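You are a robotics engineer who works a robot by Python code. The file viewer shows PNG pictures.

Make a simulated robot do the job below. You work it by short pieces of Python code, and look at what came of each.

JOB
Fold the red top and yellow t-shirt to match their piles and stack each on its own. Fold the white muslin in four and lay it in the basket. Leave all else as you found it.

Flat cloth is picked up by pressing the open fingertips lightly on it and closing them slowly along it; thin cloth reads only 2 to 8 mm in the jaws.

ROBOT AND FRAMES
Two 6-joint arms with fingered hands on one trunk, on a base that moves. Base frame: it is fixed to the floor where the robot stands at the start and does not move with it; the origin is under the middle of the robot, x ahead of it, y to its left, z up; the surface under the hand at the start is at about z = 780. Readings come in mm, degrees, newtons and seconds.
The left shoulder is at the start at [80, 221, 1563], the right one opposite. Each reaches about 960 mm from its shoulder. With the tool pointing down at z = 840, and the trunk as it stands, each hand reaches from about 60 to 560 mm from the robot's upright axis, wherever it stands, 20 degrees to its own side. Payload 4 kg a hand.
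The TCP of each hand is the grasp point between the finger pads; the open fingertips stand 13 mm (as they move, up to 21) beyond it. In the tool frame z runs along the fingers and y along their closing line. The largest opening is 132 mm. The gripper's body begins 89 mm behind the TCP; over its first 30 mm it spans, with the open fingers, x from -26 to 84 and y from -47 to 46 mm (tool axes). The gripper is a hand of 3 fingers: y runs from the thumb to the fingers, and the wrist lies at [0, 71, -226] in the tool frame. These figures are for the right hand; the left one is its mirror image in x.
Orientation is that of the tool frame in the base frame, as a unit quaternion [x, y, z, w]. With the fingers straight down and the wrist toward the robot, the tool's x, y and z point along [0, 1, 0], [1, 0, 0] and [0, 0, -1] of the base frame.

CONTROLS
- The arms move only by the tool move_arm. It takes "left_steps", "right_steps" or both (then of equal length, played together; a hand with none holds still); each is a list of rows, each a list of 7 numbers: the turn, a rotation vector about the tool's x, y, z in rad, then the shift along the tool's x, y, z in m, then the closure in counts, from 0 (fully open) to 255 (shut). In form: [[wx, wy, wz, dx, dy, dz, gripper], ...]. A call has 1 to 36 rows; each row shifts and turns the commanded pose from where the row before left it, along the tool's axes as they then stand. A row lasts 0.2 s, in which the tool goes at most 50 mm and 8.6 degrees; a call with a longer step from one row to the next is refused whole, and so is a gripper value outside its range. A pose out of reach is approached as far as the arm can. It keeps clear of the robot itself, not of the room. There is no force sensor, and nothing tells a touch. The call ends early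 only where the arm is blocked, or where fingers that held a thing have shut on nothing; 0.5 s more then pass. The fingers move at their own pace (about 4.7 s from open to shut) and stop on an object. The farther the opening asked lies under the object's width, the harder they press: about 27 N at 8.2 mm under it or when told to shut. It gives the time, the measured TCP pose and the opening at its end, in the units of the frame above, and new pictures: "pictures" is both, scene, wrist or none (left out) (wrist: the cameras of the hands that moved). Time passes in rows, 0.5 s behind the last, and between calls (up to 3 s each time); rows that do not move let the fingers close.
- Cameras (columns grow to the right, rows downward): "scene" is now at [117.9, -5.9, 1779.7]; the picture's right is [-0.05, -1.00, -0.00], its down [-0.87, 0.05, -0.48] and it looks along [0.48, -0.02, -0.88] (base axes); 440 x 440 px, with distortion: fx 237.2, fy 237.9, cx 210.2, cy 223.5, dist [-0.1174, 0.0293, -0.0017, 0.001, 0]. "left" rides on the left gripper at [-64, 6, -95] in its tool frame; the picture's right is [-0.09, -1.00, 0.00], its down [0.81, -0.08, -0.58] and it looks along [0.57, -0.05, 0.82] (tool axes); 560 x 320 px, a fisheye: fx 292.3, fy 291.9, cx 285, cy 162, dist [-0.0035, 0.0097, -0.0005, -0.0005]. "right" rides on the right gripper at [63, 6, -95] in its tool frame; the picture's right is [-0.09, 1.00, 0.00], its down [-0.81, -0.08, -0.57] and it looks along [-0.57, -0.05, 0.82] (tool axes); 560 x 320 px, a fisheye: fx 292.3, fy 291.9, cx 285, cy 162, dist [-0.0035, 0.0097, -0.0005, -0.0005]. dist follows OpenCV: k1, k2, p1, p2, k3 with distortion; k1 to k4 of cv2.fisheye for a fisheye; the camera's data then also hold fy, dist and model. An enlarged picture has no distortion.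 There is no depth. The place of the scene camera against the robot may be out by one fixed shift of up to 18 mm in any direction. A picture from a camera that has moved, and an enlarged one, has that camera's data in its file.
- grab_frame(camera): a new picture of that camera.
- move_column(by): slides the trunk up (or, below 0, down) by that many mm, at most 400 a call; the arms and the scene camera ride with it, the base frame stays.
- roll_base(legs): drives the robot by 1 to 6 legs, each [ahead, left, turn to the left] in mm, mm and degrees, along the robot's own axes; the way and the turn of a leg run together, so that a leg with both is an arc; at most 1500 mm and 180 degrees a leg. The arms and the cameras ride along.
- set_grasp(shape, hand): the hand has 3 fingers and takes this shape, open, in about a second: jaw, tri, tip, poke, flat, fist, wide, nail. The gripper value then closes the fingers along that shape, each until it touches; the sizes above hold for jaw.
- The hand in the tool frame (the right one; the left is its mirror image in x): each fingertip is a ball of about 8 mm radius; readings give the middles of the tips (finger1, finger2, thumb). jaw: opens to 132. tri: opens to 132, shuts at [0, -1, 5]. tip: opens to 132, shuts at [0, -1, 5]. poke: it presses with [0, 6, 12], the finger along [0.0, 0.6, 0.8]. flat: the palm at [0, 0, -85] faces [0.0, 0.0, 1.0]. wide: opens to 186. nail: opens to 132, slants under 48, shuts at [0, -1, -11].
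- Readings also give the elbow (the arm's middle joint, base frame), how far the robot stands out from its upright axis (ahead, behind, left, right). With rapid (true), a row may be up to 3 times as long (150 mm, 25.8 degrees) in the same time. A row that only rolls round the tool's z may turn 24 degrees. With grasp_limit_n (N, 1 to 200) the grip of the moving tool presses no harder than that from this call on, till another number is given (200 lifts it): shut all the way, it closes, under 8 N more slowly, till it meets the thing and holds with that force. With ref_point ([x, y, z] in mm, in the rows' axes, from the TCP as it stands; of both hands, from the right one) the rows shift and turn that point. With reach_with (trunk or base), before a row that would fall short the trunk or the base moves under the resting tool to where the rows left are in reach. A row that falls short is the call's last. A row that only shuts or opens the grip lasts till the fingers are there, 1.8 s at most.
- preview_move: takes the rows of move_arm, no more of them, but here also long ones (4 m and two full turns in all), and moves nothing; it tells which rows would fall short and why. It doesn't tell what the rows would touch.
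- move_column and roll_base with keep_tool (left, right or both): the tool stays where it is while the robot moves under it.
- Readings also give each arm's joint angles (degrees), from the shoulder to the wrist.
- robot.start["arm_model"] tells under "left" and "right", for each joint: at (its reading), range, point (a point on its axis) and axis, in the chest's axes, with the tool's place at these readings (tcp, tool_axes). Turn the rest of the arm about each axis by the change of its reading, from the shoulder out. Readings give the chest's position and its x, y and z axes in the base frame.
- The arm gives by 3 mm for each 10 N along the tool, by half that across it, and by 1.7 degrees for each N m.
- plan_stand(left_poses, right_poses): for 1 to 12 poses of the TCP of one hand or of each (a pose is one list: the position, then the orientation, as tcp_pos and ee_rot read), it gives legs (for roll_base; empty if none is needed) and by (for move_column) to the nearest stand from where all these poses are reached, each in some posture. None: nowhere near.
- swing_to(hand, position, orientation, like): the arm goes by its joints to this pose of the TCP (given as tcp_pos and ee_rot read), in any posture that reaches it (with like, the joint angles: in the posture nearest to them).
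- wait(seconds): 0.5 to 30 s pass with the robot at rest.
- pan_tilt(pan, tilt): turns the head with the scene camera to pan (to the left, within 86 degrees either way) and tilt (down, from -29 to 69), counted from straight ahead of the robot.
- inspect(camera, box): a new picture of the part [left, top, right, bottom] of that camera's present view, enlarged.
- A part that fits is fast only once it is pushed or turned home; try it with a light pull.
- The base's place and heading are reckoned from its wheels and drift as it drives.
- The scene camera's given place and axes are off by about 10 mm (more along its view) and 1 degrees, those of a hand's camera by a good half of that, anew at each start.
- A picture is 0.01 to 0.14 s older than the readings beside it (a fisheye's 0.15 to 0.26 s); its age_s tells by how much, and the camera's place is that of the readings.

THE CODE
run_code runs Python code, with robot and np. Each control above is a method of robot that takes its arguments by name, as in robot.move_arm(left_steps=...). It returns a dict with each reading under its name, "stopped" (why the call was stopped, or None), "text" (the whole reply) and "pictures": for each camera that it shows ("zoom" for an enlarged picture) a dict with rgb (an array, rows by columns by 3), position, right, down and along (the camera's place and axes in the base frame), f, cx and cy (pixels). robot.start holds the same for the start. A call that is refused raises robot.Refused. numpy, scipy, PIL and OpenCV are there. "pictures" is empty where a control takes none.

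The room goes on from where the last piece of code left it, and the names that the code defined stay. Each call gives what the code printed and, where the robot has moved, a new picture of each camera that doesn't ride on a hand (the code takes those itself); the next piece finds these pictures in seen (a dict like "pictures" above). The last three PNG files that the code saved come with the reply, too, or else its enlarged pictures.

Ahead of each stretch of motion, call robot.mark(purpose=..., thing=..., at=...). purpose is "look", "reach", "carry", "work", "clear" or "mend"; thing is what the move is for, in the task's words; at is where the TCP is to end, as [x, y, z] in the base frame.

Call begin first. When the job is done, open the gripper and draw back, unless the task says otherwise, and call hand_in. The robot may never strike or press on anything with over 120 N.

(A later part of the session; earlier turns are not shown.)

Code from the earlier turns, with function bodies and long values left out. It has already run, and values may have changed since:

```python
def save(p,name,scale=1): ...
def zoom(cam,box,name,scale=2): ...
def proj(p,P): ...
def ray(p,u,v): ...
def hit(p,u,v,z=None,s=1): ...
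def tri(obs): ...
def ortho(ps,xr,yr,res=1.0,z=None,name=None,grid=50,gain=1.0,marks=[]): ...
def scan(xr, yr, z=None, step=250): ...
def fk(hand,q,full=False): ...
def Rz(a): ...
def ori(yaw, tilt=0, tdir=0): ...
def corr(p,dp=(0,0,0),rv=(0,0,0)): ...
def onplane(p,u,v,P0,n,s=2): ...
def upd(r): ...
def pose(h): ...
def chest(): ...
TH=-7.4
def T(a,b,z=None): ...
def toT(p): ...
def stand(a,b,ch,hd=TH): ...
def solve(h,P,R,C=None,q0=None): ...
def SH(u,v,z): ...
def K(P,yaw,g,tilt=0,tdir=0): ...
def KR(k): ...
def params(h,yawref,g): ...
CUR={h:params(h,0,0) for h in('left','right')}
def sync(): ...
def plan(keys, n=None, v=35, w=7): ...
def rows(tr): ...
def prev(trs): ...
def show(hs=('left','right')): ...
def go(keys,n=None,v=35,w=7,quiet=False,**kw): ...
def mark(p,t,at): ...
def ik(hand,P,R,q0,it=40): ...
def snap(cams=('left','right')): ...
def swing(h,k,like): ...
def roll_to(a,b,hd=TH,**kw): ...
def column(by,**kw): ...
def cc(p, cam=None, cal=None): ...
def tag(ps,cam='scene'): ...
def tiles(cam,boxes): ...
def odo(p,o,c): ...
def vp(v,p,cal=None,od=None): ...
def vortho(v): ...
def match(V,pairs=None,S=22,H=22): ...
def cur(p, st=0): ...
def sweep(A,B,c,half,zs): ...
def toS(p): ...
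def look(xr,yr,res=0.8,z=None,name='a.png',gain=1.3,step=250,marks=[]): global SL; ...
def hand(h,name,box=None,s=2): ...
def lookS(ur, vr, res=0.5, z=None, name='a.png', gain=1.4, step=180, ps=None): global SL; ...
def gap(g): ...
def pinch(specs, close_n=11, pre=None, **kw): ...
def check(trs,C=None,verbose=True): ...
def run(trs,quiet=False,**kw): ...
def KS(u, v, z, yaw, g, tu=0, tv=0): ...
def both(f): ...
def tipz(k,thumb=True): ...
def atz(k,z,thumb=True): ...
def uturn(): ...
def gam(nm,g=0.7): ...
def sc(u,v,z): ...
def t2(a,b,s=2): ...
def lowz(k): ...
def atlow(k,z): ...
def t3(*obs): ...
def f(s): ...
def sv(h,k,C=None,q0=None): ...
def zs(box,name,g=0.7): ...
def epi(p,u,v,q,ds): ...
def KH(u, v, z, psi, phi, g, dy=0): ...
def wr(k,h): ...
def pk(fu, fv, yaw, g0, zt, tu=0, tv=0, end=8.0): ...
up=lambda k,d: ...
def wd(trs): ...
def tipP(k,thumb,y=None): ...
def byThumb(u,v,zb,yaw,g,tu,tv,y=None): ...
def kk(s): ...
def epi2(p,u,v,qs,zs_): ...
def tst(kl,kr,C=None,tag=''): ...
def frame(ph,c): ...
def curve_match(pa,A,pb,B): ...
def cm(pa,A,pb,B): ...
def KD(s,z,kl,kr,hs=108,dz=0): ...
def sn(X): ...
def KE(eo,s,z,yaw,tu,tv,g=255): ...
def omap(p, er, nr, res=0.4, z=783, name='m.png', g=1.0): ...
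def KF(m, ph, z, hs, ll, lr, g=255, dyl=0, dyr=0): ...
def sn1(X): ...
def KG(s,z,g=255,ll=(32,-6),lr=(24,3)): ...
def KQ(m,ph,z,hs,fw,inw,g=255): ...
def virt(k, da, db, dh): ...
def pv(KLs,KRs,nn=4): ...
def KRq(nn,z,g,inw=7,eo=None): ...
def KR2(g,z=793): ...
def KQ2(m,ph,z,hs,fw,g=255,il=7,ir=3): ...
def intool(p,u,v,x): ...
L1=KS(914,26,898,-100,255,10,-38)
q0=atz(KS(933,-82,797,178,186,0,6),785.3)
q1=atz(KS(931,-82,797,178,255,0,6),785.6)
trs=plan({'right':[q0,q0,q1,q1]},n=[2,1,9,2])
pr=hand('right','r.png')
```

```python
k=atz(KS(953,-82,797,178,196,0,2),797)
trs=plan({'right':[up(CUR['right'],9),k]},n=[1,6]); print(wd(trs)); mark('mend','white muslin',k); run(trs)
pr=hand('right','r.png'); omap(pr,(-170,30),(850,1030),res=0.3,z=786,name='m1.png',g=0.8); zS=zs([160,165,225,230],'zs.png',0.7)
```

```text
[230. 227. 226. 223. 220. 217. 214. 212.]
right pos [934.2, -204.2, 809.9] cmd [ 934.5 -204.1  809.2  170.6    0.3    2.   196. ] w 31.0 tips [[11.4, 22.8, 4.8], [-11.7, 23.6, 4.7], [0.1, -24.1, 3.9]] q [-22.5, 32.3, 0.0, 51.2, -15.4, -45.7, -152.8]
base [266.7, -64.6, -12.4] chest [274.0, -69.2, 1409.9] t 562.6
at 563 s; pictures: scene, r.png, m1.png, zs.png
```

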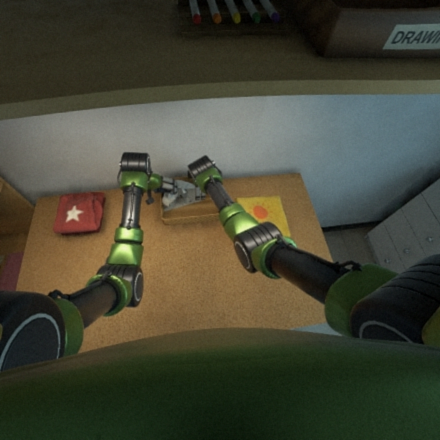

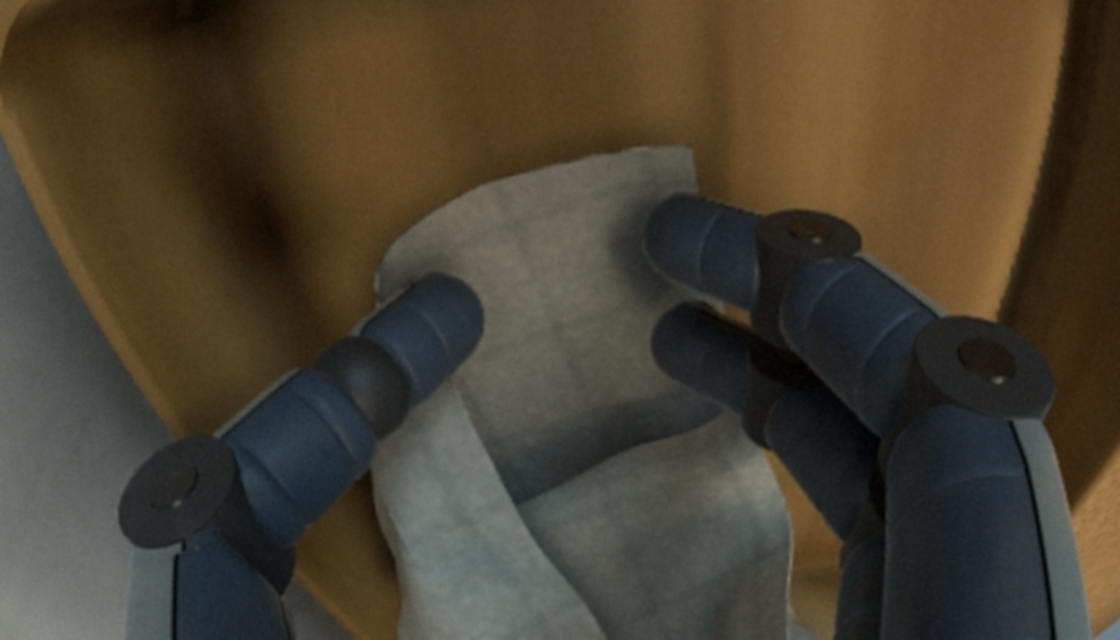

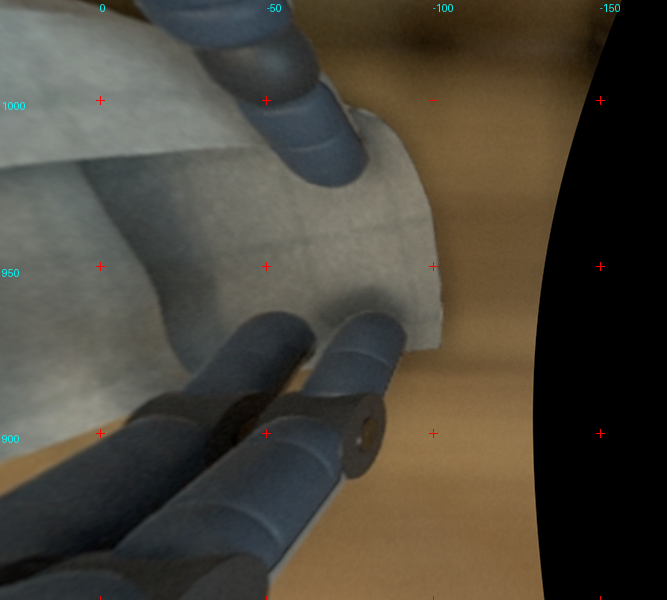

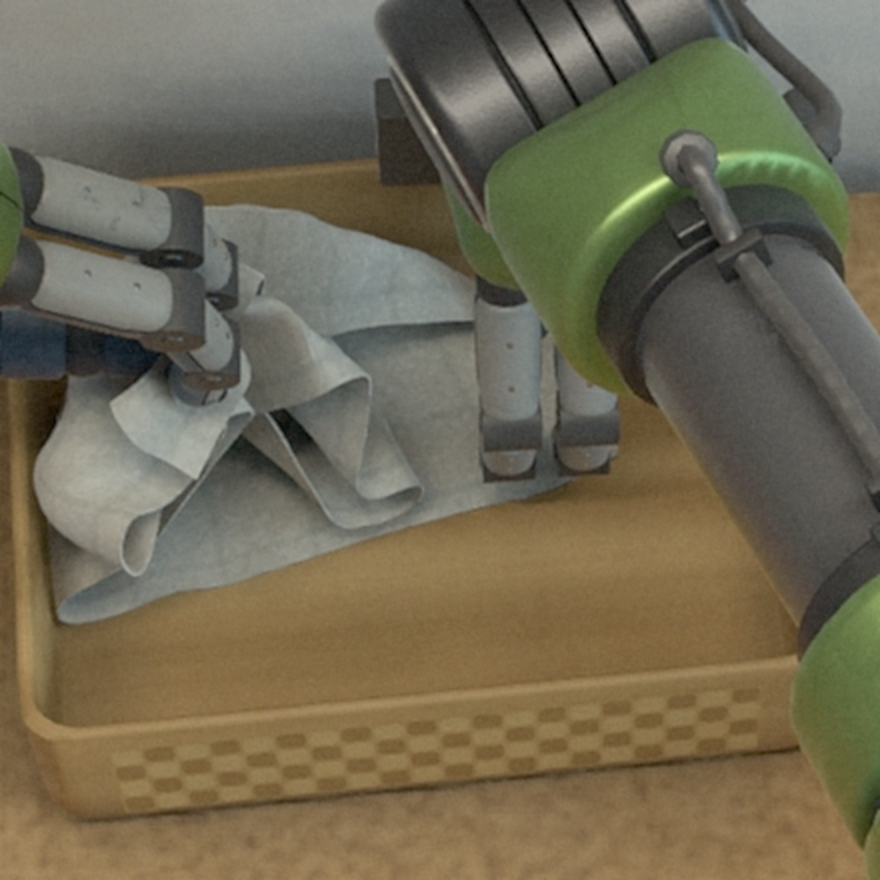

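```python
q0=atz(KS(953,-81,797,180,196,0,1),783.3); q1=atz(KS(941,-81,797,180,255,0,1),783.6)
trs=plan({'right':[q0,q0]},n=[2,1]); run(trs)
trs=plan({'right':[q1,q1]},n=[9,2]); run(trs)
pr=hand('right','r.png')
```

```text
right pos [934.6, -203.5, 799.4] cmd [ 934.6 -203.1  795.5  172.6    0.1    1.   196. ] w 31.7 tips [[11.4, 22.8, 4.8], [-11.7, 23.6, 4.7], [0.1, -24.1, 3.9]] q [-22.8, 33.5, 0.0, 47.3, -16.0, -42.8, -153.7]
base [266.7, -64.6, -12.4] chest [272.4, -68.9, 1410.1] t 563.4
right pos [923.4, -202.4, 796.9] cmd [ 922.7 -201.5  795.8  172.6    0.1    1.   255. ] w 6.8 tips [[11.8, 5.9, 2.4], [-11.7, 4.4, 2.8], [-0.1, -4.2, -1.0]] q [-23.1, 30.7, 0.0, 51.7, -15.9, -44.3, -153.8]
base [266.7, -64.6, -12.4] chest [273.6, -69.1, 1409.9] t 566.4
at 566 s; pictures: scene, r.png
```

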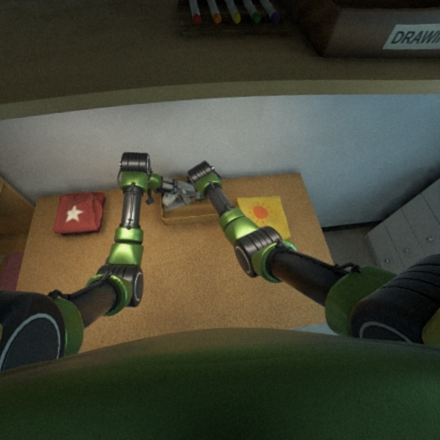

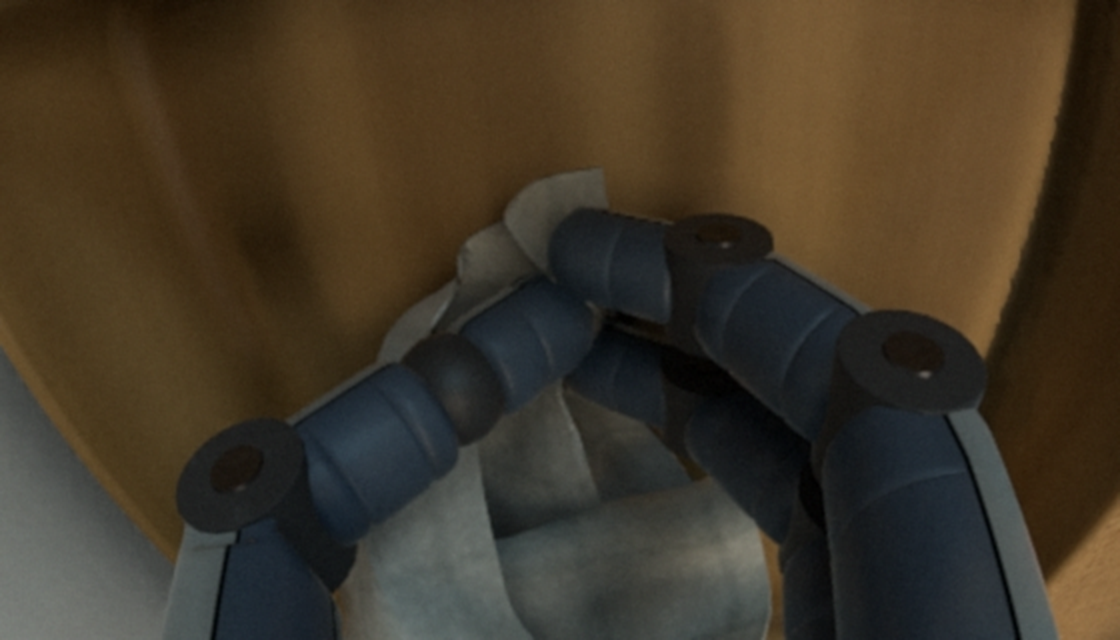

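```python
KL=[KS(912,32,935,-104,255,13,-33),KS(895,52,1030,-122,255,26,-22),KS(850,66,1095,-138,255,33,-14),KS(795,70,1100,-145,255,35,-10)]
KRr=[KS(932,-88,870,178,255,8,3),KS(900,-112,1000,174,255,22,6),KS(852,-128,1090,170,255,32,8),KS(795,-132,1100,168,255,35,8)]
trs=plan({'left':KL,'right':KRr},n=[4,5,4,3]); ok=check(trs); print(wd(trs))
if ok:
    mark('mend','white muslin',KRr[-1]); run(trs); robot.wait(seconds=0.5)
    pl=hand('left','l.png'); pr=hand('right','r.png'); zS=zs([130,110,270,250],'zs.png',0.65)
```

```text
left 16 rows; min [ -21.   -5.   86.  -40.  -92. -122.] max [ -4.  18. 141.  -4. -79. -86.] maxstep 5.0 bad []
right 16 rows; min [ -28.   -2.   49.  -28.  -65. -154.] max [ -23.   32.  136.  -15.  -43. -145.] maxstep 7.0 bad []
[214. 212. 209. 207. 205. 203. 203. 204. 204. 205. 207. 209. 211. 212. 211. 209. 208.]
left pos [797.0, -33.8, 1098.7] cmd [ 797.4  -33.  1100.  -152.4   33.4  -14.4  255. ] w 7.8 tips [[-12.9, 6.5, 2.6], [11.9, 6.9, 2.6], [0.1, -3.7, -1.0]] q [-21.0, -5.4, 0.0, 141.7, -39.7, -78.4, -121.6]
right pos [770.7, -233.1, 1099.8] cmd [ 771.4 -233.3 1100.   160.6   35.7    3.4  255. ] w 6.7 tips [[11.8, 5.9, 2.4], [-11.7, 4.4, 2.8], [0.6, -3.2, -0.8]] q [-28.5, -2.5, 0.0, 136.8, -29.0, -65.2, -144.1]
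base [266.7, -64.6, -12.4] chest [271.9, -69.3, 1409.9] t 570.8
at 573 s; pictures: scene, l.png, r.png, zs.png
```

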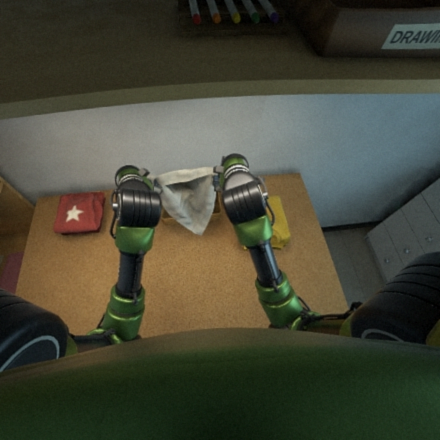

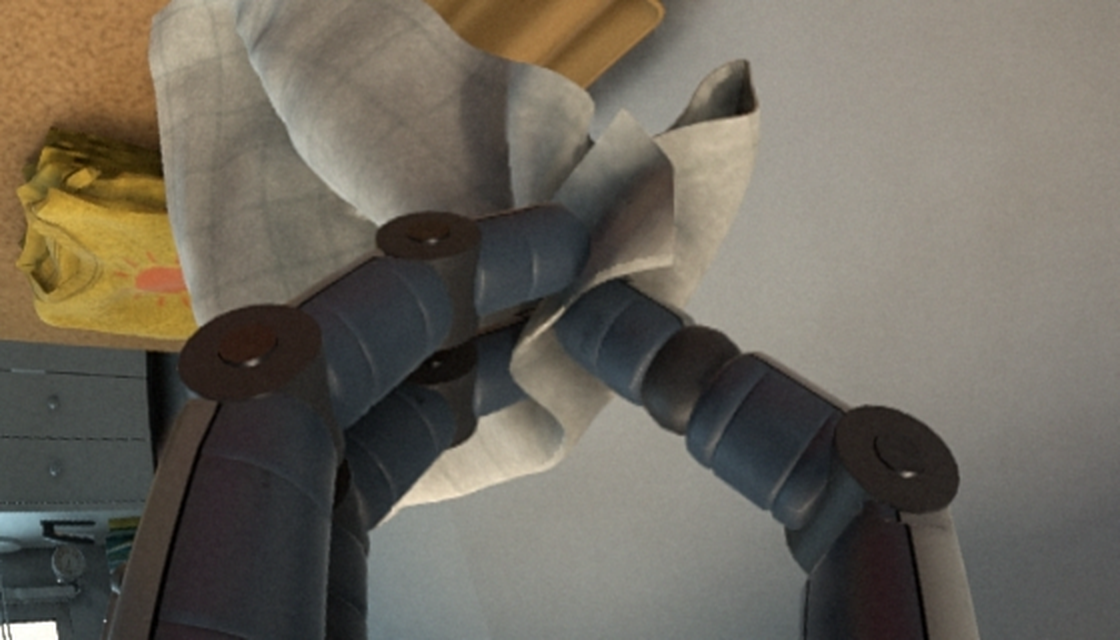

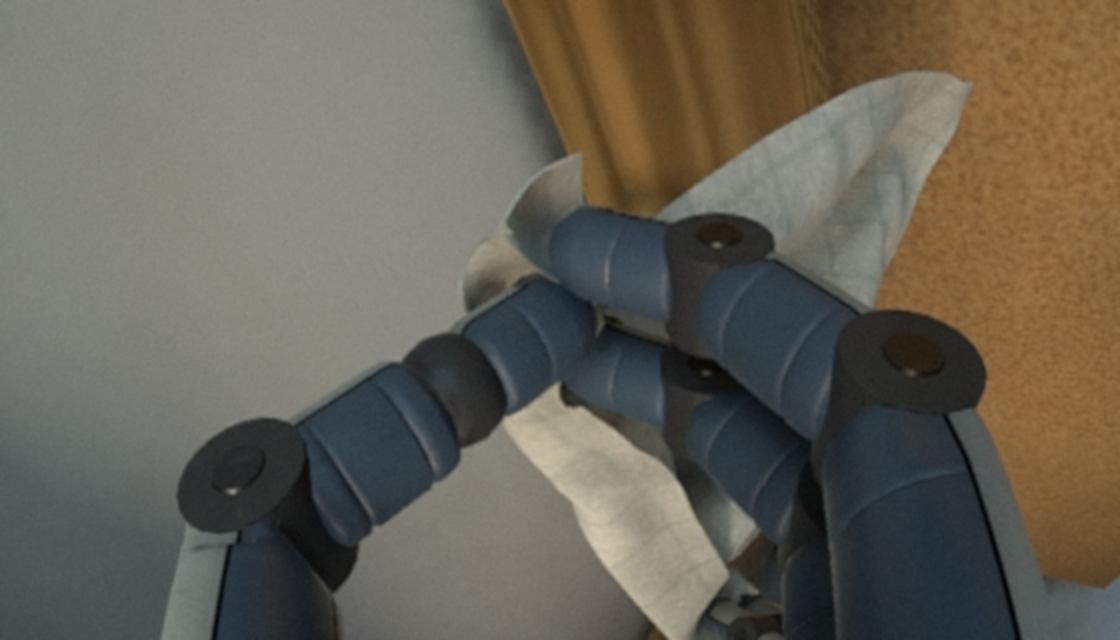

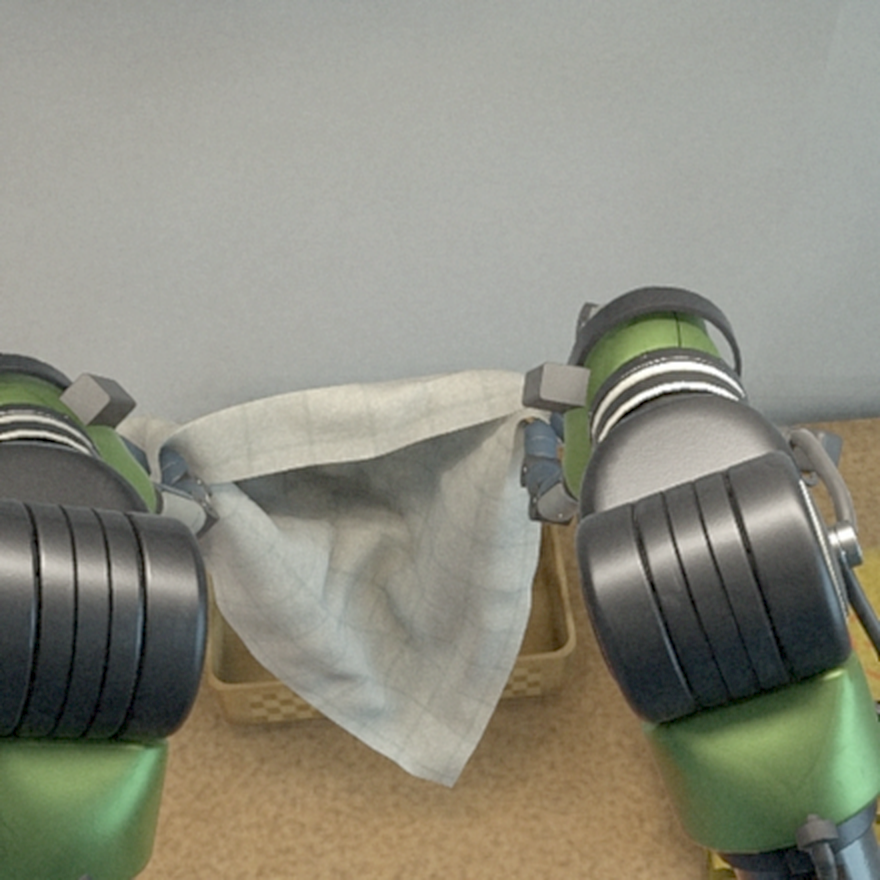

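```python
X,er=tri([(zS,452/2,787/2),(pr,971/2,82/2)]); print('A',toS(X),X[2],er)
mark('mend','white muslin',SH(600,270,1100)); roll_to(75,215,TH); show(); print(toS(CUR['left'][:3]),toS(CUR['right'][:3]))
pr=hand('right','r.png'); zS=zs([120,160,280,320],'zs.png',0.7)
```

```text
A [727.2 -65.2] 857.4 [0.2, 0.2]
roll None [101.9, 196.6, -7.4] [ 75.7 208.1]
left pos [628.3, 273.1, 1098.1] cmd [ 628.3  273.1 1098.1 -147.6   34.4  -11.6  255. ] w 7.8 tips [[-12.9, 6.5, 2.6], [11.9, 6.9, 2.6], [0.1, -3.7, -1.0]] q [-20.9, -5.3, 0.0, 141.6, -39.6, -78.4, -121.6]
right pos [618.9, 72.3, 1098.8] cmd [ 618.9   72.3 1098.8  165.3   35.3    6.3  255. ] w 6.7 tips [[11.8, 5.9, 2.4], [-11.7, 4.4, 2.8], [0.6, -3.2, -0.8]] q [-28.4, -2.4, 0.0, 136.7, -29.0, -65.2, -144.1]
base [101.9, 196.6, -7.4] chest [107.9, 192.7, 1409.9] t 574.8
[587.9 351.7] [604.4 151.4]
at 576 s; pictures: scene, r.png, zs.png
```

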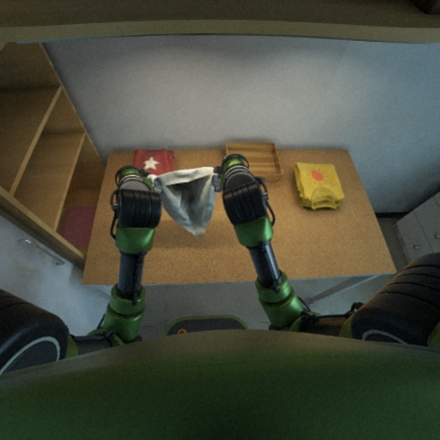

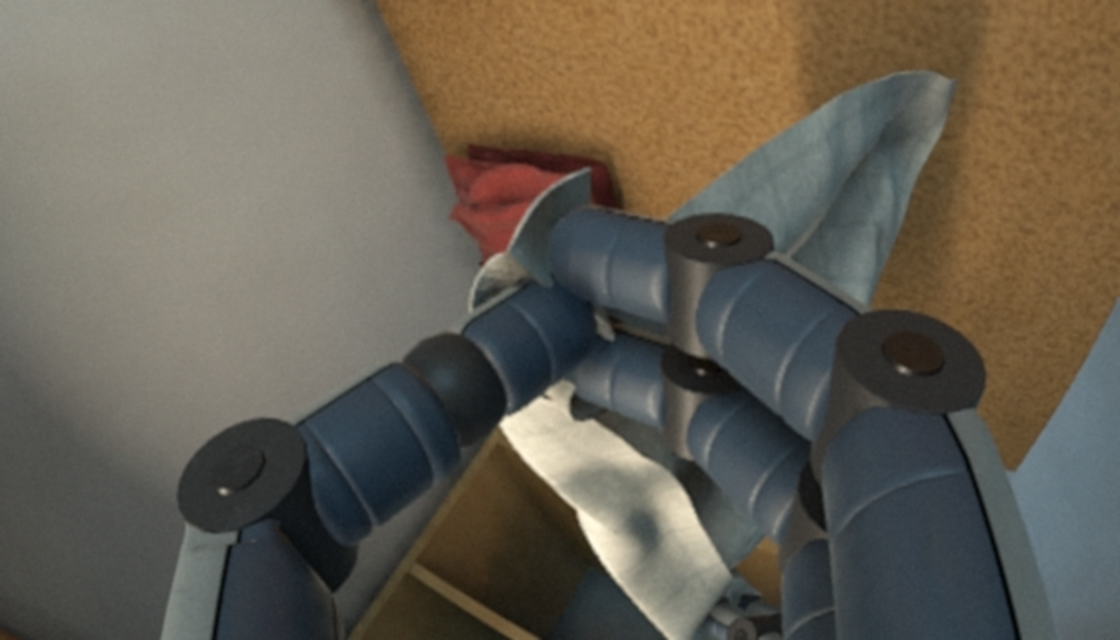

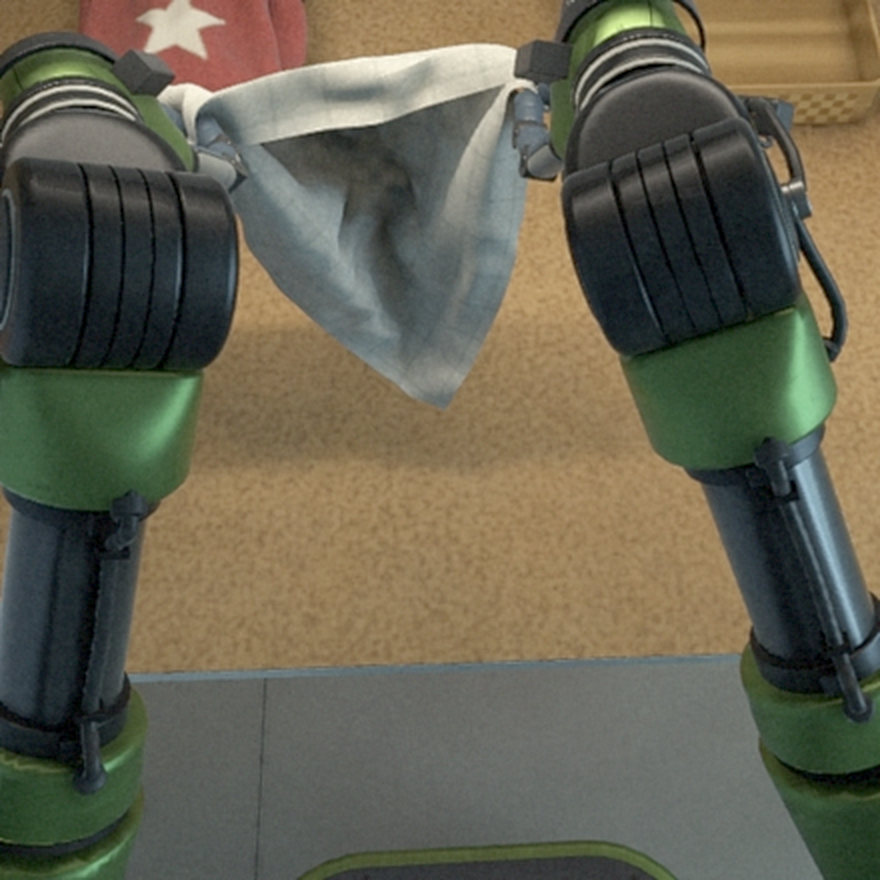

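```python
KL=[KS(604,348,1028,-140,255,33,-9),KS(648,338,955,-140,255,30,-8),KS(700,326,872,-140,255,25,-6),KS(730,318,812,-140,255,18,-5),KS(730,318,814,-140,190,18,-5),KS(722,326,872,-142,186,16,-5),KS(600,285,880,-155,186,6,-4)]
KRr=[KS(620,148,1030,172,255,34,6),KS(664,138,962,172,255,32,5),KS(718,126,895,172,255,30,4)]+[KS(755,118,858,172,255,28,3)]*4
trs=plan({'left':KL,'right':KRr},n=[3,3,4,3,7,3,5]); ok=check(trs); print(wd(trs))
if ok:
    mark('mend','white muslin',KL[-1]); run(trs)
    pl=hand('left','l.png'); zS=zs([120,150,280,310],'zs.png',0.8)
```

```text
left 28 rows; min [ -24.   -8.   75.  -42.  -78. -129.] max [ -16.   14.  141.  -29.  -54. -103.] maxstep 8.0 bad []
right 28 rows; min [ -29.   -5.   82.  -38.  -65. -144.] max [ -17.   11.  136.  -28.  -32. -131.] maxstep 5.0 bad []
[207. 204. 199. 197. 195. 193. 190. 188. 185. 183. 181. 178. 176. 175. 175. 175. 175. 175. 175. 175. 175. 178. 185. 192. 190. 186. 183. 184. 186.]
left pos [632.0, 207.2, 880.7] cmd [ 631.7  205.3  880.  -162.4    5.4   -4.7  186. ] w 36.7 tips [[-11.6, 26.3, 5.3], [12.0, 25.8, 5.1], [0.0, -27.0, 3.7]] q [-23.8, 1.3, 0.0, 105.9, -29.2, -73.4, -129.0]
right pos [763.4, 20.5, 859.7] cmd [763.9  19.8 858.  164.6  28.2  -0.6 255. ] w 6.7 tips [[11.8, 5.9, 2.4], [-11.7, 4.4, 2.8], [0.6, -3.2, -0.8]] q [-17.1, 9.9, 0.0, 83.0, -38.1, -32.0, -131.3]
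base [101.6, 197.1, -7.4] chest [106.9, 195.5, 1409.9] t 584.2
at 584 s; pictures: scene, l.png, zs.png
```

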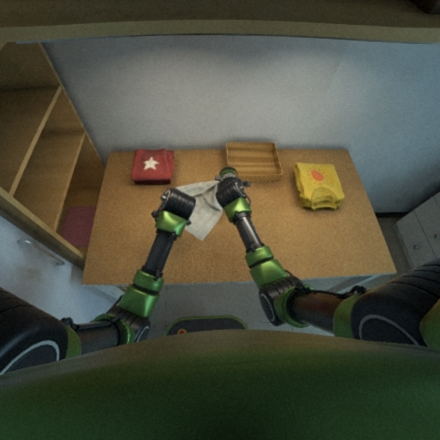

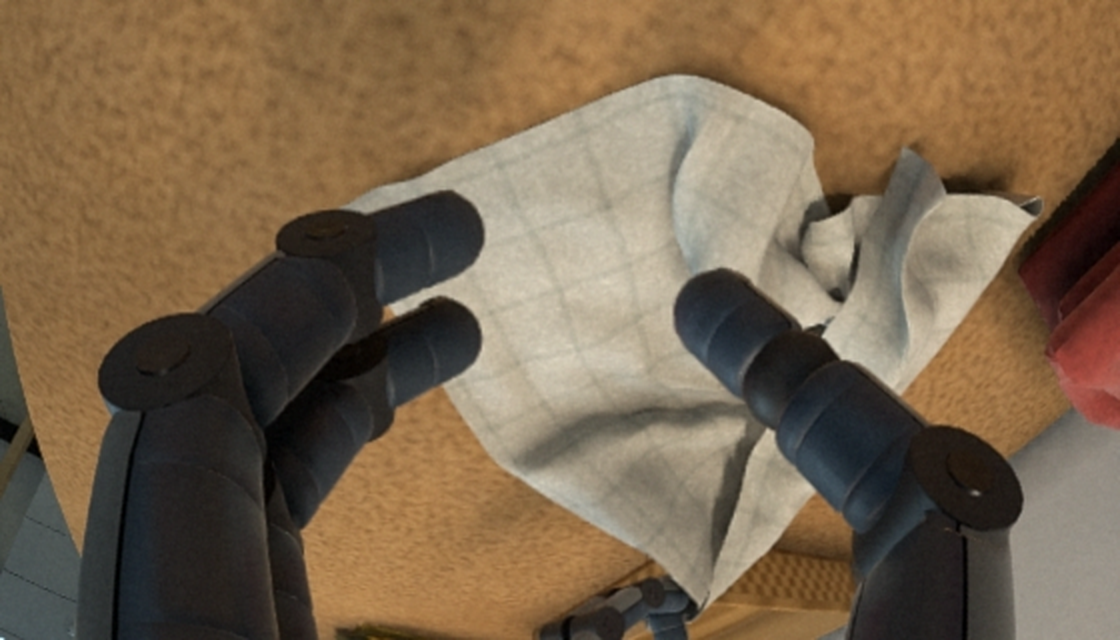

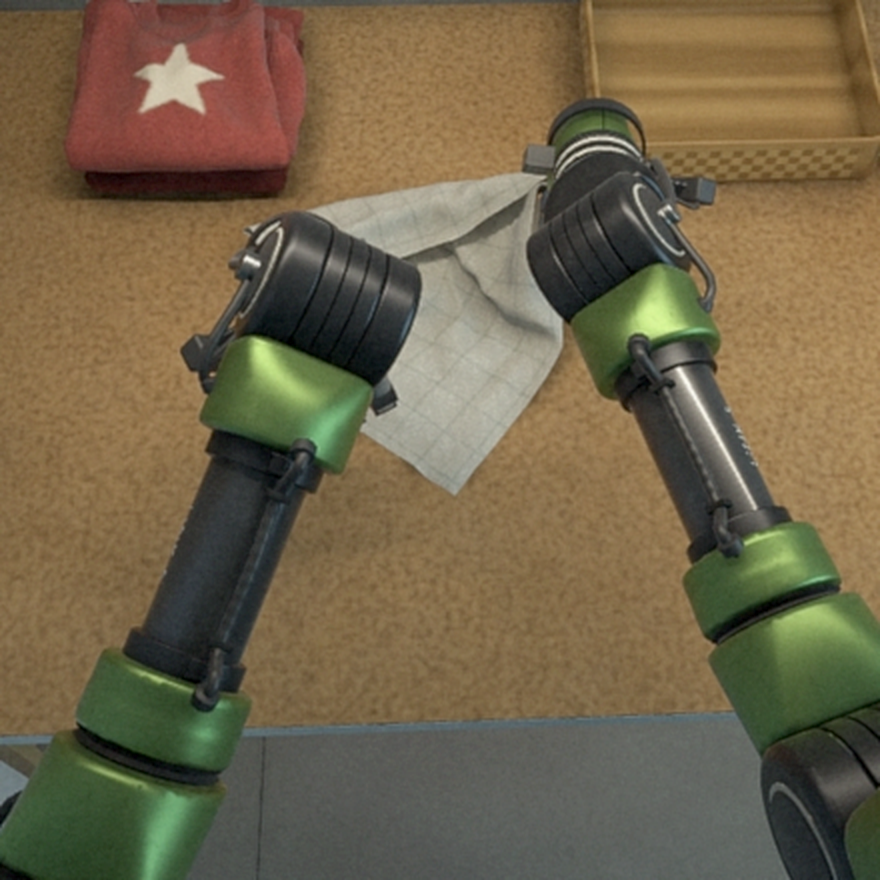

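```python
A=toS(hit(zS,456,495,782,2)); B1=toS(hit(zS,528,405,782,2)); D1=toS(hit(zS,385,447,782,2)); print(A,B1,D1)
print('left cam AD',[toS(hit(pl,*uv,782,2)).tolist() for uv in [(375,187),(450,163),(560,117)]],'AB',[toS(hit(pl,*uv,782,2)).tolist() for uv in [(390,308),(445,390),(470,428)]])
u=(B1-A)/np.linalg.norm(B1-A); v=np.array([-u[1],u[0]]); yaw=np.degrees(np.arctan2(-v[1],-v[0])); F=A+22*u+5*v; print(yaw,F)
q0,q1=pk(*F,yaw,186,779.8)
trs=plan({'left':[up(q0,42),up(q0,14)]},n=[5,2]); ok=check(trs); print(wd(trs))
if ok:
    mark('mend','white muslin',q1); run(trs); pl=hand('left','l.png'); omap(pl,(150,300),(490,640),res=0.2,z=782,name='m1.png',g=0.8)
```

```text
[541.5 211.7] [614.5 153.8] [583.3 263.9]
left cam AD [[555.8, 234.4], [576.0, 255.0], [600.2, 287.2]] AB [[580.3, 184.0], [620.1, 148.2], [642.2, 127.3]]
-128.4197167180785 [561.84363968 201.94621486]
left 7 rows; min [ -35.    2.   81.  -40.  -94. -129.] max [-24.  12. 105. -29. -73. -95.] maxstep 8.0 bad []
[186. 169. 143. 115.  93.  80.  75.  73.]
left hand would fall short: row 5, 6, 7 (row 5: the arm would meet the other arm; short by 9.0 mm and 2.0 degrees; the last pose is in reach with the trunk moved by -50.0 mm; with reach_with the robot looks for a place from which the rows are in reach)
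left fingertips at the last pose, as now bent (base frame): [[575.0, 138.0, 802.0], [592.0, 121.0, 802.0], [621.0, 166.0, 803.0]]
Traceback (most recent call last):
  File "code234", line 7, in <module>
    mark('mend','white muslin',q1); run(trs); pl=hand('left','l.png'); omap(pl,(150,300),(490,640),res=0.2,z=782,name='m1.png',g=0.8)
                                    ~~~^^^^^
  File "code31", line 16, in run
    if 'every row is in reach' not in r['text']: print(r['text']); raise Exception('preview: out of reach')
                                                                   ^^^^^^^^^^^^^^^^^^^^^^^^^^^^^^^^^^^^^^^^
Exception: preview: out of reach
at 584 s; pictures: scene
```

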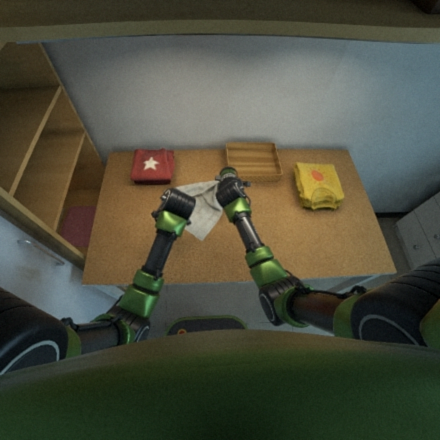

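```python
R1=KS(755,118,858,160,255,12,36)
trs=plan({'left':[KS(592,262,868,-148,186,4,-3),up(q0,40),up(q0,14)],'right':[CUR['right']+0.7*(R1-CUR['right']),R1,R1]},n=[4,4,2]); ok=check(trs); print(wd(trs))
if ok and wd(trs).min()>160:
    mark('mend','white muslin',q1); run(trs); pl=hand('left','l.png'); omap(pl,(150,300),(490,640),res=0.2,z=782,name='m1.png',g=0.8)
```

```text
left 11 rows; min [ -35.    2.   81.  -40.  -93. -129.] max [-24.  12. 105. -29. -73. -95.] maxstep 7.0 bad []
right 11 rows; min [ -17.   11.   75.  -38.  -42. -151.] max [  -3.   17.   82.   17.  -32. -131.] maxstep 10.0 bad []
[186. 191. 200. 212. 222. 228. 224. 212. 199. 193. 192. 192.]
left pos [601.6, 147.3, 806.7] cmd [ 601.7  145.9  806.  -135.8    0.     0.   186. ] w 36.7 tips [[-11.6, 26.3, 5.3], [12.0, 25.8, 5.1], [0.0, -27.0, 3.7]] q [-34.8, 11.3, 0.0, 82.4, -39.9, -90.2, -95.0]
right pos [763.2, 20.4, 859.8] cmd [763.9  19.8 858.  152.6  16.5  34.2 255. ] w 6.5 tips [[11.8, 5.9, 2.4], [-11.7, 4.4, 2.8], [0.6, -3.2, -0.8]] q [-3.0, 16.1, 0.0, 77.0, 16.0, -42.9, -149.5]
base [101.6, 197.1, -7.4] chest [107.2, 194.9, 1409.9] t 587.2
at 587 s; pictures: scene, l.png, m1.png
```

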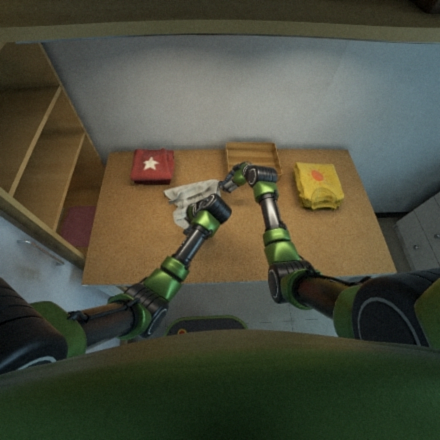

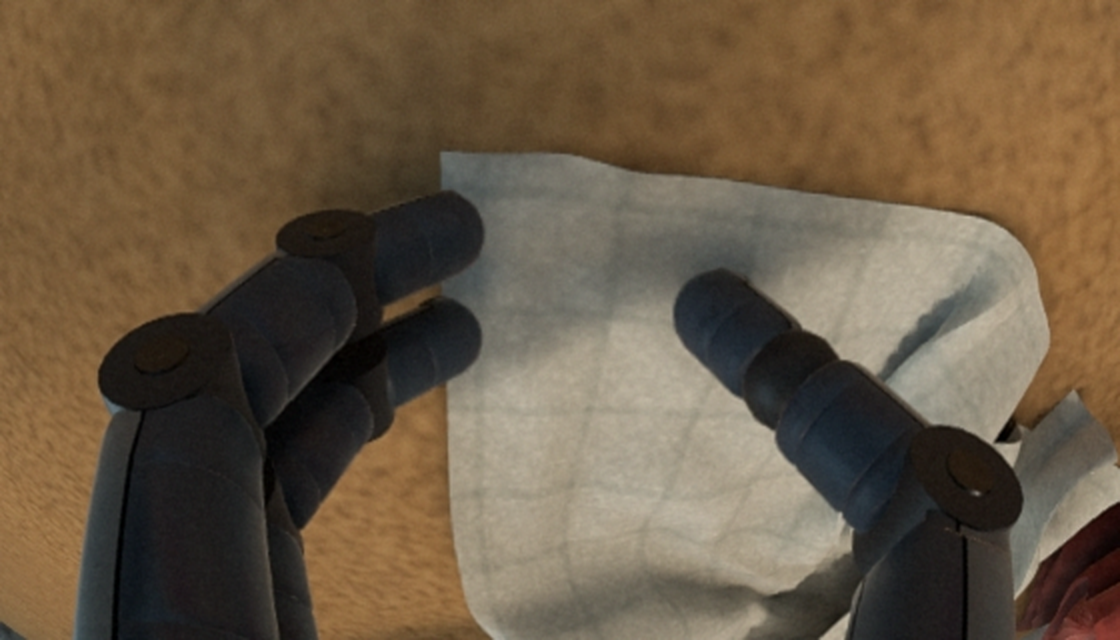

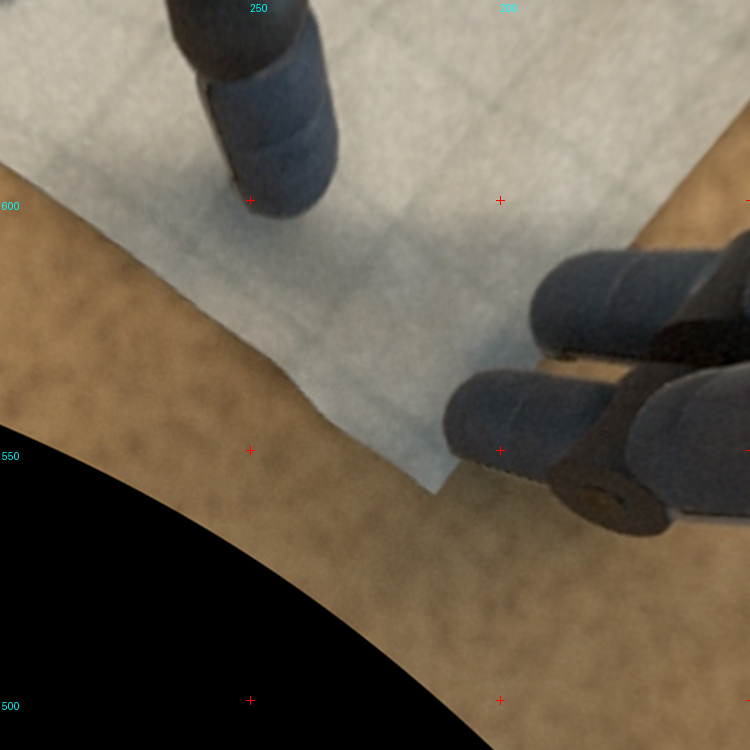

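```python
trs=plan({'left':[q0,q0,q1,q1]},n=[2,1,10,2]); run(trs)
pl=hand('left','l.png')
```

```text
left pos [588.9, 134.5, 793.4] cmd [ 588.9  133.5  792.2 -135.8    0.     0.   255. ] w 0.0 tips [[-12.1, -0.3, 4.5], [12.0, 0.1, 3.3], [0.1, -0.4, 1.1]] q [-37.0, 11.3, 0.0, 80.1, -39.9, -89.9, -91.8]
base [101.6, 197.0, -7.4] chest [106.9, 194.7, 1409.9] t 591.3
at 592 s; pictures: scene, l.png
```

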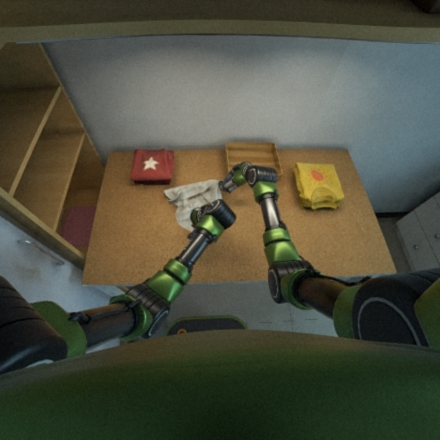

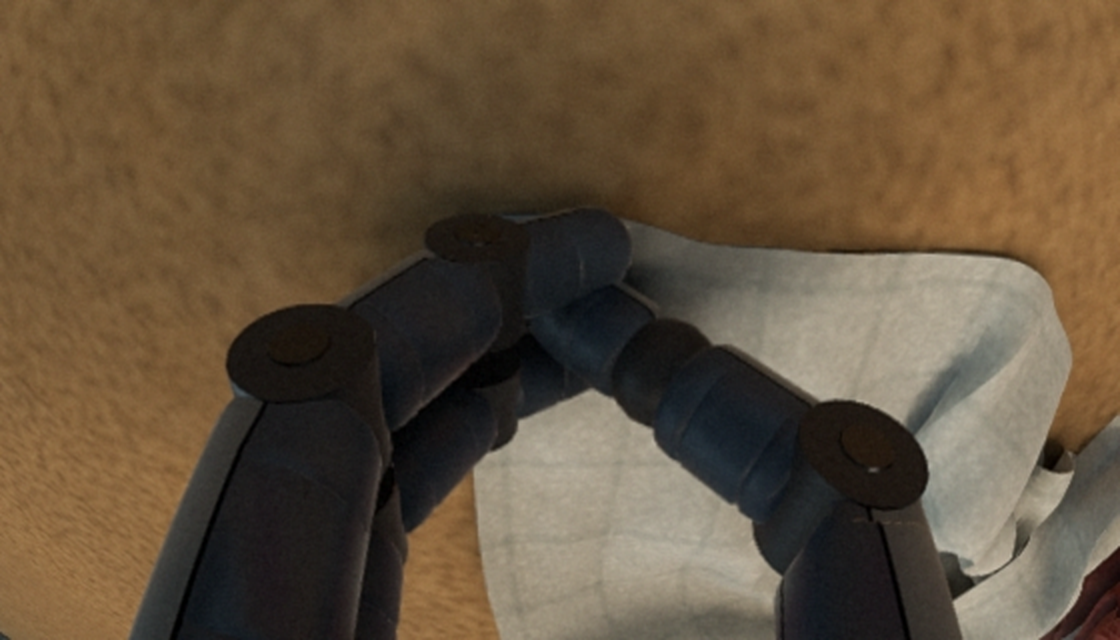

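```python
d=np.array([np.cos(np.radians(yaw)),np.sin(np.radians(yaw))]); Pm=F-d*(gap(186)/2+8)
q0=atz(KS(*Pm,793,yaw,186,*(2.2*d)),778.6)
trs=plan({'left':[up(CUR['left'],8),up(q0,13)]},n=[1,7]); mark('mend','white muslin',q0); run(trs)
pl=hand('left','l.png'); print([toS(hit(pl,*uv,782,2)).tolist() for uv in [(441,152),(450,450)]]); omap(pl,(150,300),(490,640),res=0.2,z=782,name='m1.png',g=0.8)
```

```text
left pos [602.3, 147.1, 805.2] cmd [ 601.7  145.9  804.8 -135.8   -1.6   -1.5  186. ] w 35.0 tips [[-12.0, 26.1, 5.4], [12.3, 26.2, 4.8], [0.0, -27.1, 4.1]] q [-33.7, 11.4, 0.0, 82.3, -37.6, -89.8, -95.9]
base [101.6, 197.1, -7.4] chest [107.3, 194.9, 1409.9] t 593.9
[[541.5, 212.5], [611.5, 157.6]]
at 594 s; pictures: scene, l.png, m1.png
```

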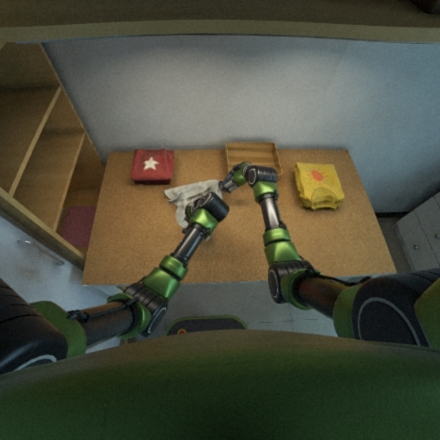

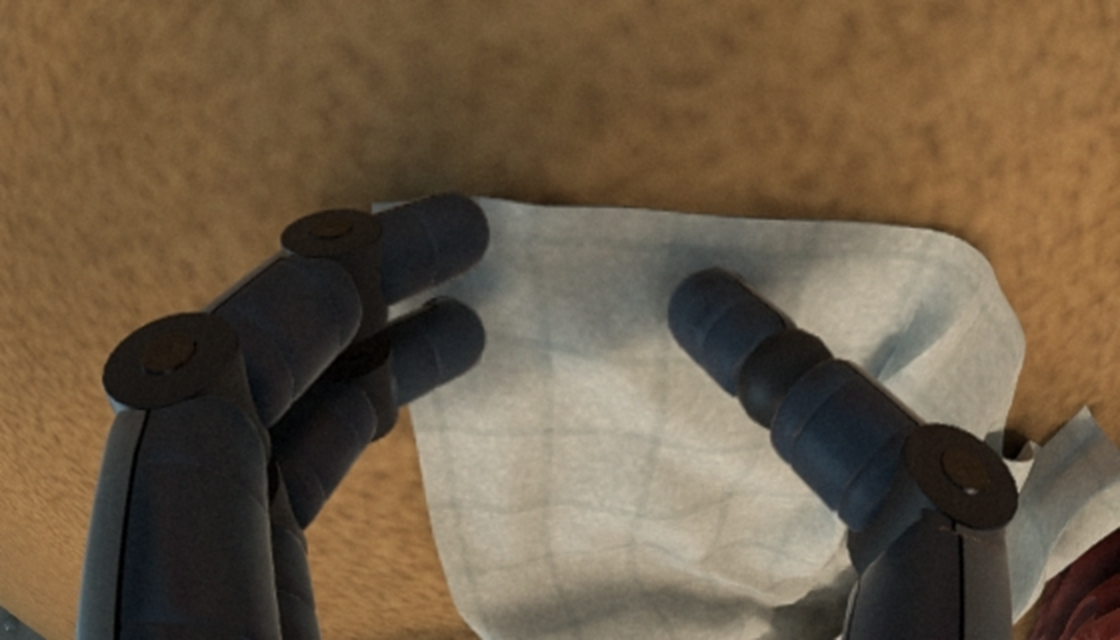

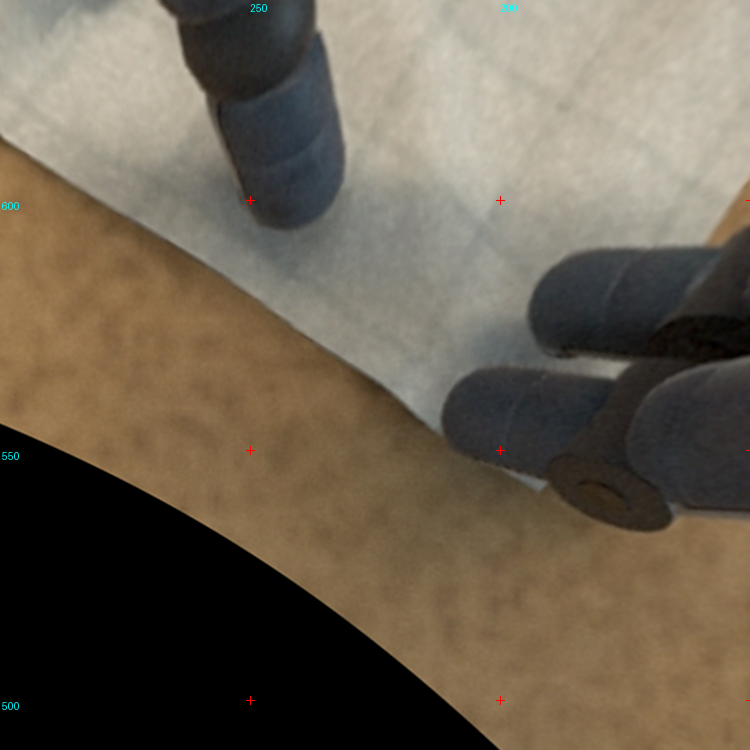

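```python
A=np.array([542.,191.]); ang=-33.3; u=np.array([np.cos(np.radians(ang)),np.sin(np.radians(ang))]); v=np.array([-u[1],u[0]]); yaw=ang-90; F=A+22*u+8*v
Pm=F+v*(gap(186)/2+8)
q0=atz(KS(*Pm,793,yaw,186,0,0),778.4); q1=atz(KS(*(Pm+6*v),793,yaw,255,0,0),778.9)
trs=plan({'left':[up(q0,10),q0,q0]},n=[2,2,1]); print(check(trs),wd(trs)); run(trs)
trs=plan({'left':[q1,q1]},n=[10,2]); run(trs)
pl=hand('left','l.png')
```

```text
left 5 rows; min [-36.  12.  74. -40. -93. -96.] max [-34.  15.  81. -38. -90. -87.] maxstep 4.0 bad []
True [194. 182. 173. 174. 174. 174.]
left pos [600.8, 131.7, 794.9] cmd [ 600.8  130.9  790.6 -130.7    0.     0.   186. ] w 35.9 tips [[-12.1, 24.1, 5.0], [12.3, 24.7, 4.4], [0.0, -27.1, 4.1]] q [-36.2, 14.3, 0.0, 76.3, -39.8, -92.1, -88.0]
base [101.5, 197.1, -7.4] chest [105.7, 195.1, 1410.0] t 595.5
left pos [604.8, 136.2, 792.4] cmd [ 604.8  135.5  791.1 -130.7    0.     0.   255. ] w 6.8 tips [[-11.9, 6.0, 3.0], [10.9, 4.7, 2.5], [-0.1, -4.6, 0.5]] q [-35.6, 14.1, 0.0, 76.1, -40.1, -91.5, -88.1]
base [101.6, 197.1, -7.4] chest [107.1, 194.6, 1409.9] t 598.9
at 599 s; pictures: scene, l.png
```

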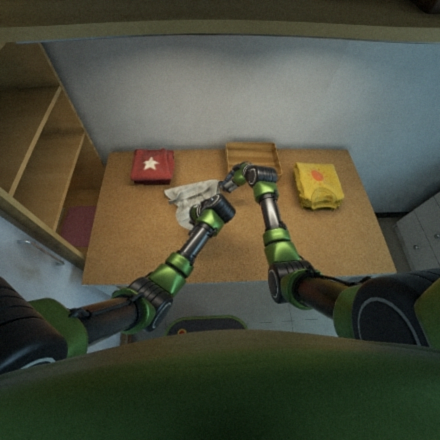

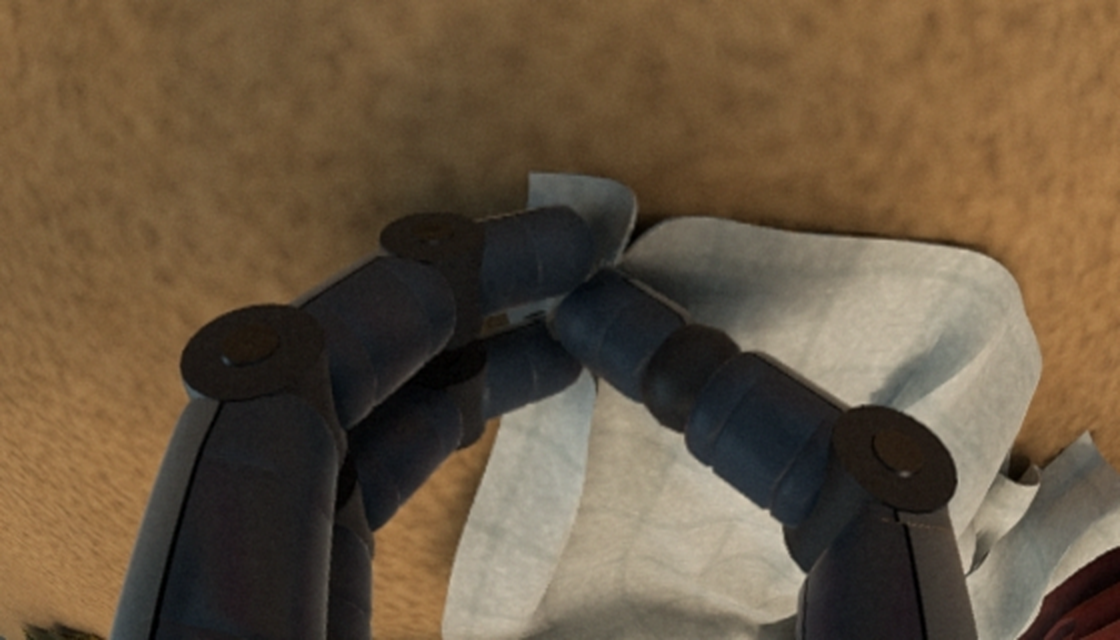

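```python
c,e,n=frame(-45,(592,278))
def KW(s,z,kl,kr,hs=135,g=255): return KS(*(c+hs*e+s*n),z,kl[0],g,*kl[1:]),KS(*(c-hs*e+s*n),z,kr[0],g,*kr[1:])
kE=KW(-40,1072,(-155,30,-14),(135,32,8))
KL=[KS(578,240,850,-128,255,8,-5),KS(580,315,945,-138,255,20,-10),KS(615,385,1035,-150,255,28,-13),kE[0]]
KRr=[KS(740,108,905,158,255,17,33),KS(690,105,975,152,255,25,26),KS(570,135,1045,143,255,30,16),kE[1]]
trs=plan({'left':KL,'right':KRr},n=[3,4,6,6]); ok=check(trs); print(wd(trs),np.round(np.linalg.norm(trs['left'][:,:3]-trs['right'][:,:3],axis=1)))
r=robot.preview_move(**{h+'_steps':rows(t) for h,t in trs.items()}); print(r['text'][:400])
for s,z,kl,kr in((100,960,(-160,30,-14),(135,28,0)),(228,882,(-165,30,-14),(135,24,-5)),(25,803,(-165,20,-18),(135,18,-14))): tst(*KW(s,z,kl,kr),None,str((s,z)))
```

```text
left 19 rows; min [ -35.   -8.   74.  -40.  -91. -145.] max [ -1.  15. 132.  -9. -67. -88.] maxstep 8.0 bad []
right 19 rows; min [ -59.   -8.   75.  -65. -104. -150.] max [  -3.   17.  139.   17.  -42. -100.] maxstep 6.0 bad []
[176. 187. 203. 219. 233. 249. 264. 274. 279. 282. 284. 284. 283. 279. 274. 267. 263. 261. 262. 264.] [208. 210. 213. 216. 220. 225. 233. 239. 243. 245. 248. 250. 253. 254. 254. 254. 256. 259. 265. 270.]
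every row is in reach
left fingertips at the last pose, as now bent (base frame): [[699.0, 323.0, 1063.0], [704.0, 303.0, 1073.0], [709.0, 318.0, 1074.0]]
right fingertips at the last pose, as now bent (base frame): [[481.0, 149.0, 1063.0], [497.0, 162.0, 1074.0], [492.0, 148.0, 1074.0]]
(100, 960) l q[-13, 11, 98, -23, -45, -131] e0.1 w[587.0, 327.0],1122 | r q[-34, -8, 122, -54, -81, -101] e0.2 w[417.0, 162.0],1136 238
(228, 882) l q[-20, 29, 58, -46, -28, -107] e0.0 w[676.0, 242.0],1042 | r q[-16, 0, 101, -50, -63, -106] e0.0 w[521.0, 90.0],1063 219
(25, 803) l q[-4, 5, 83, -2, -29, -152] e0.0 w[564.0, 403.0],987 | r q[-49, -1, 89, -63, -91, -84] e0.0 w[399.0, 266.0],984 214
at 599 s; pictures: scene
```

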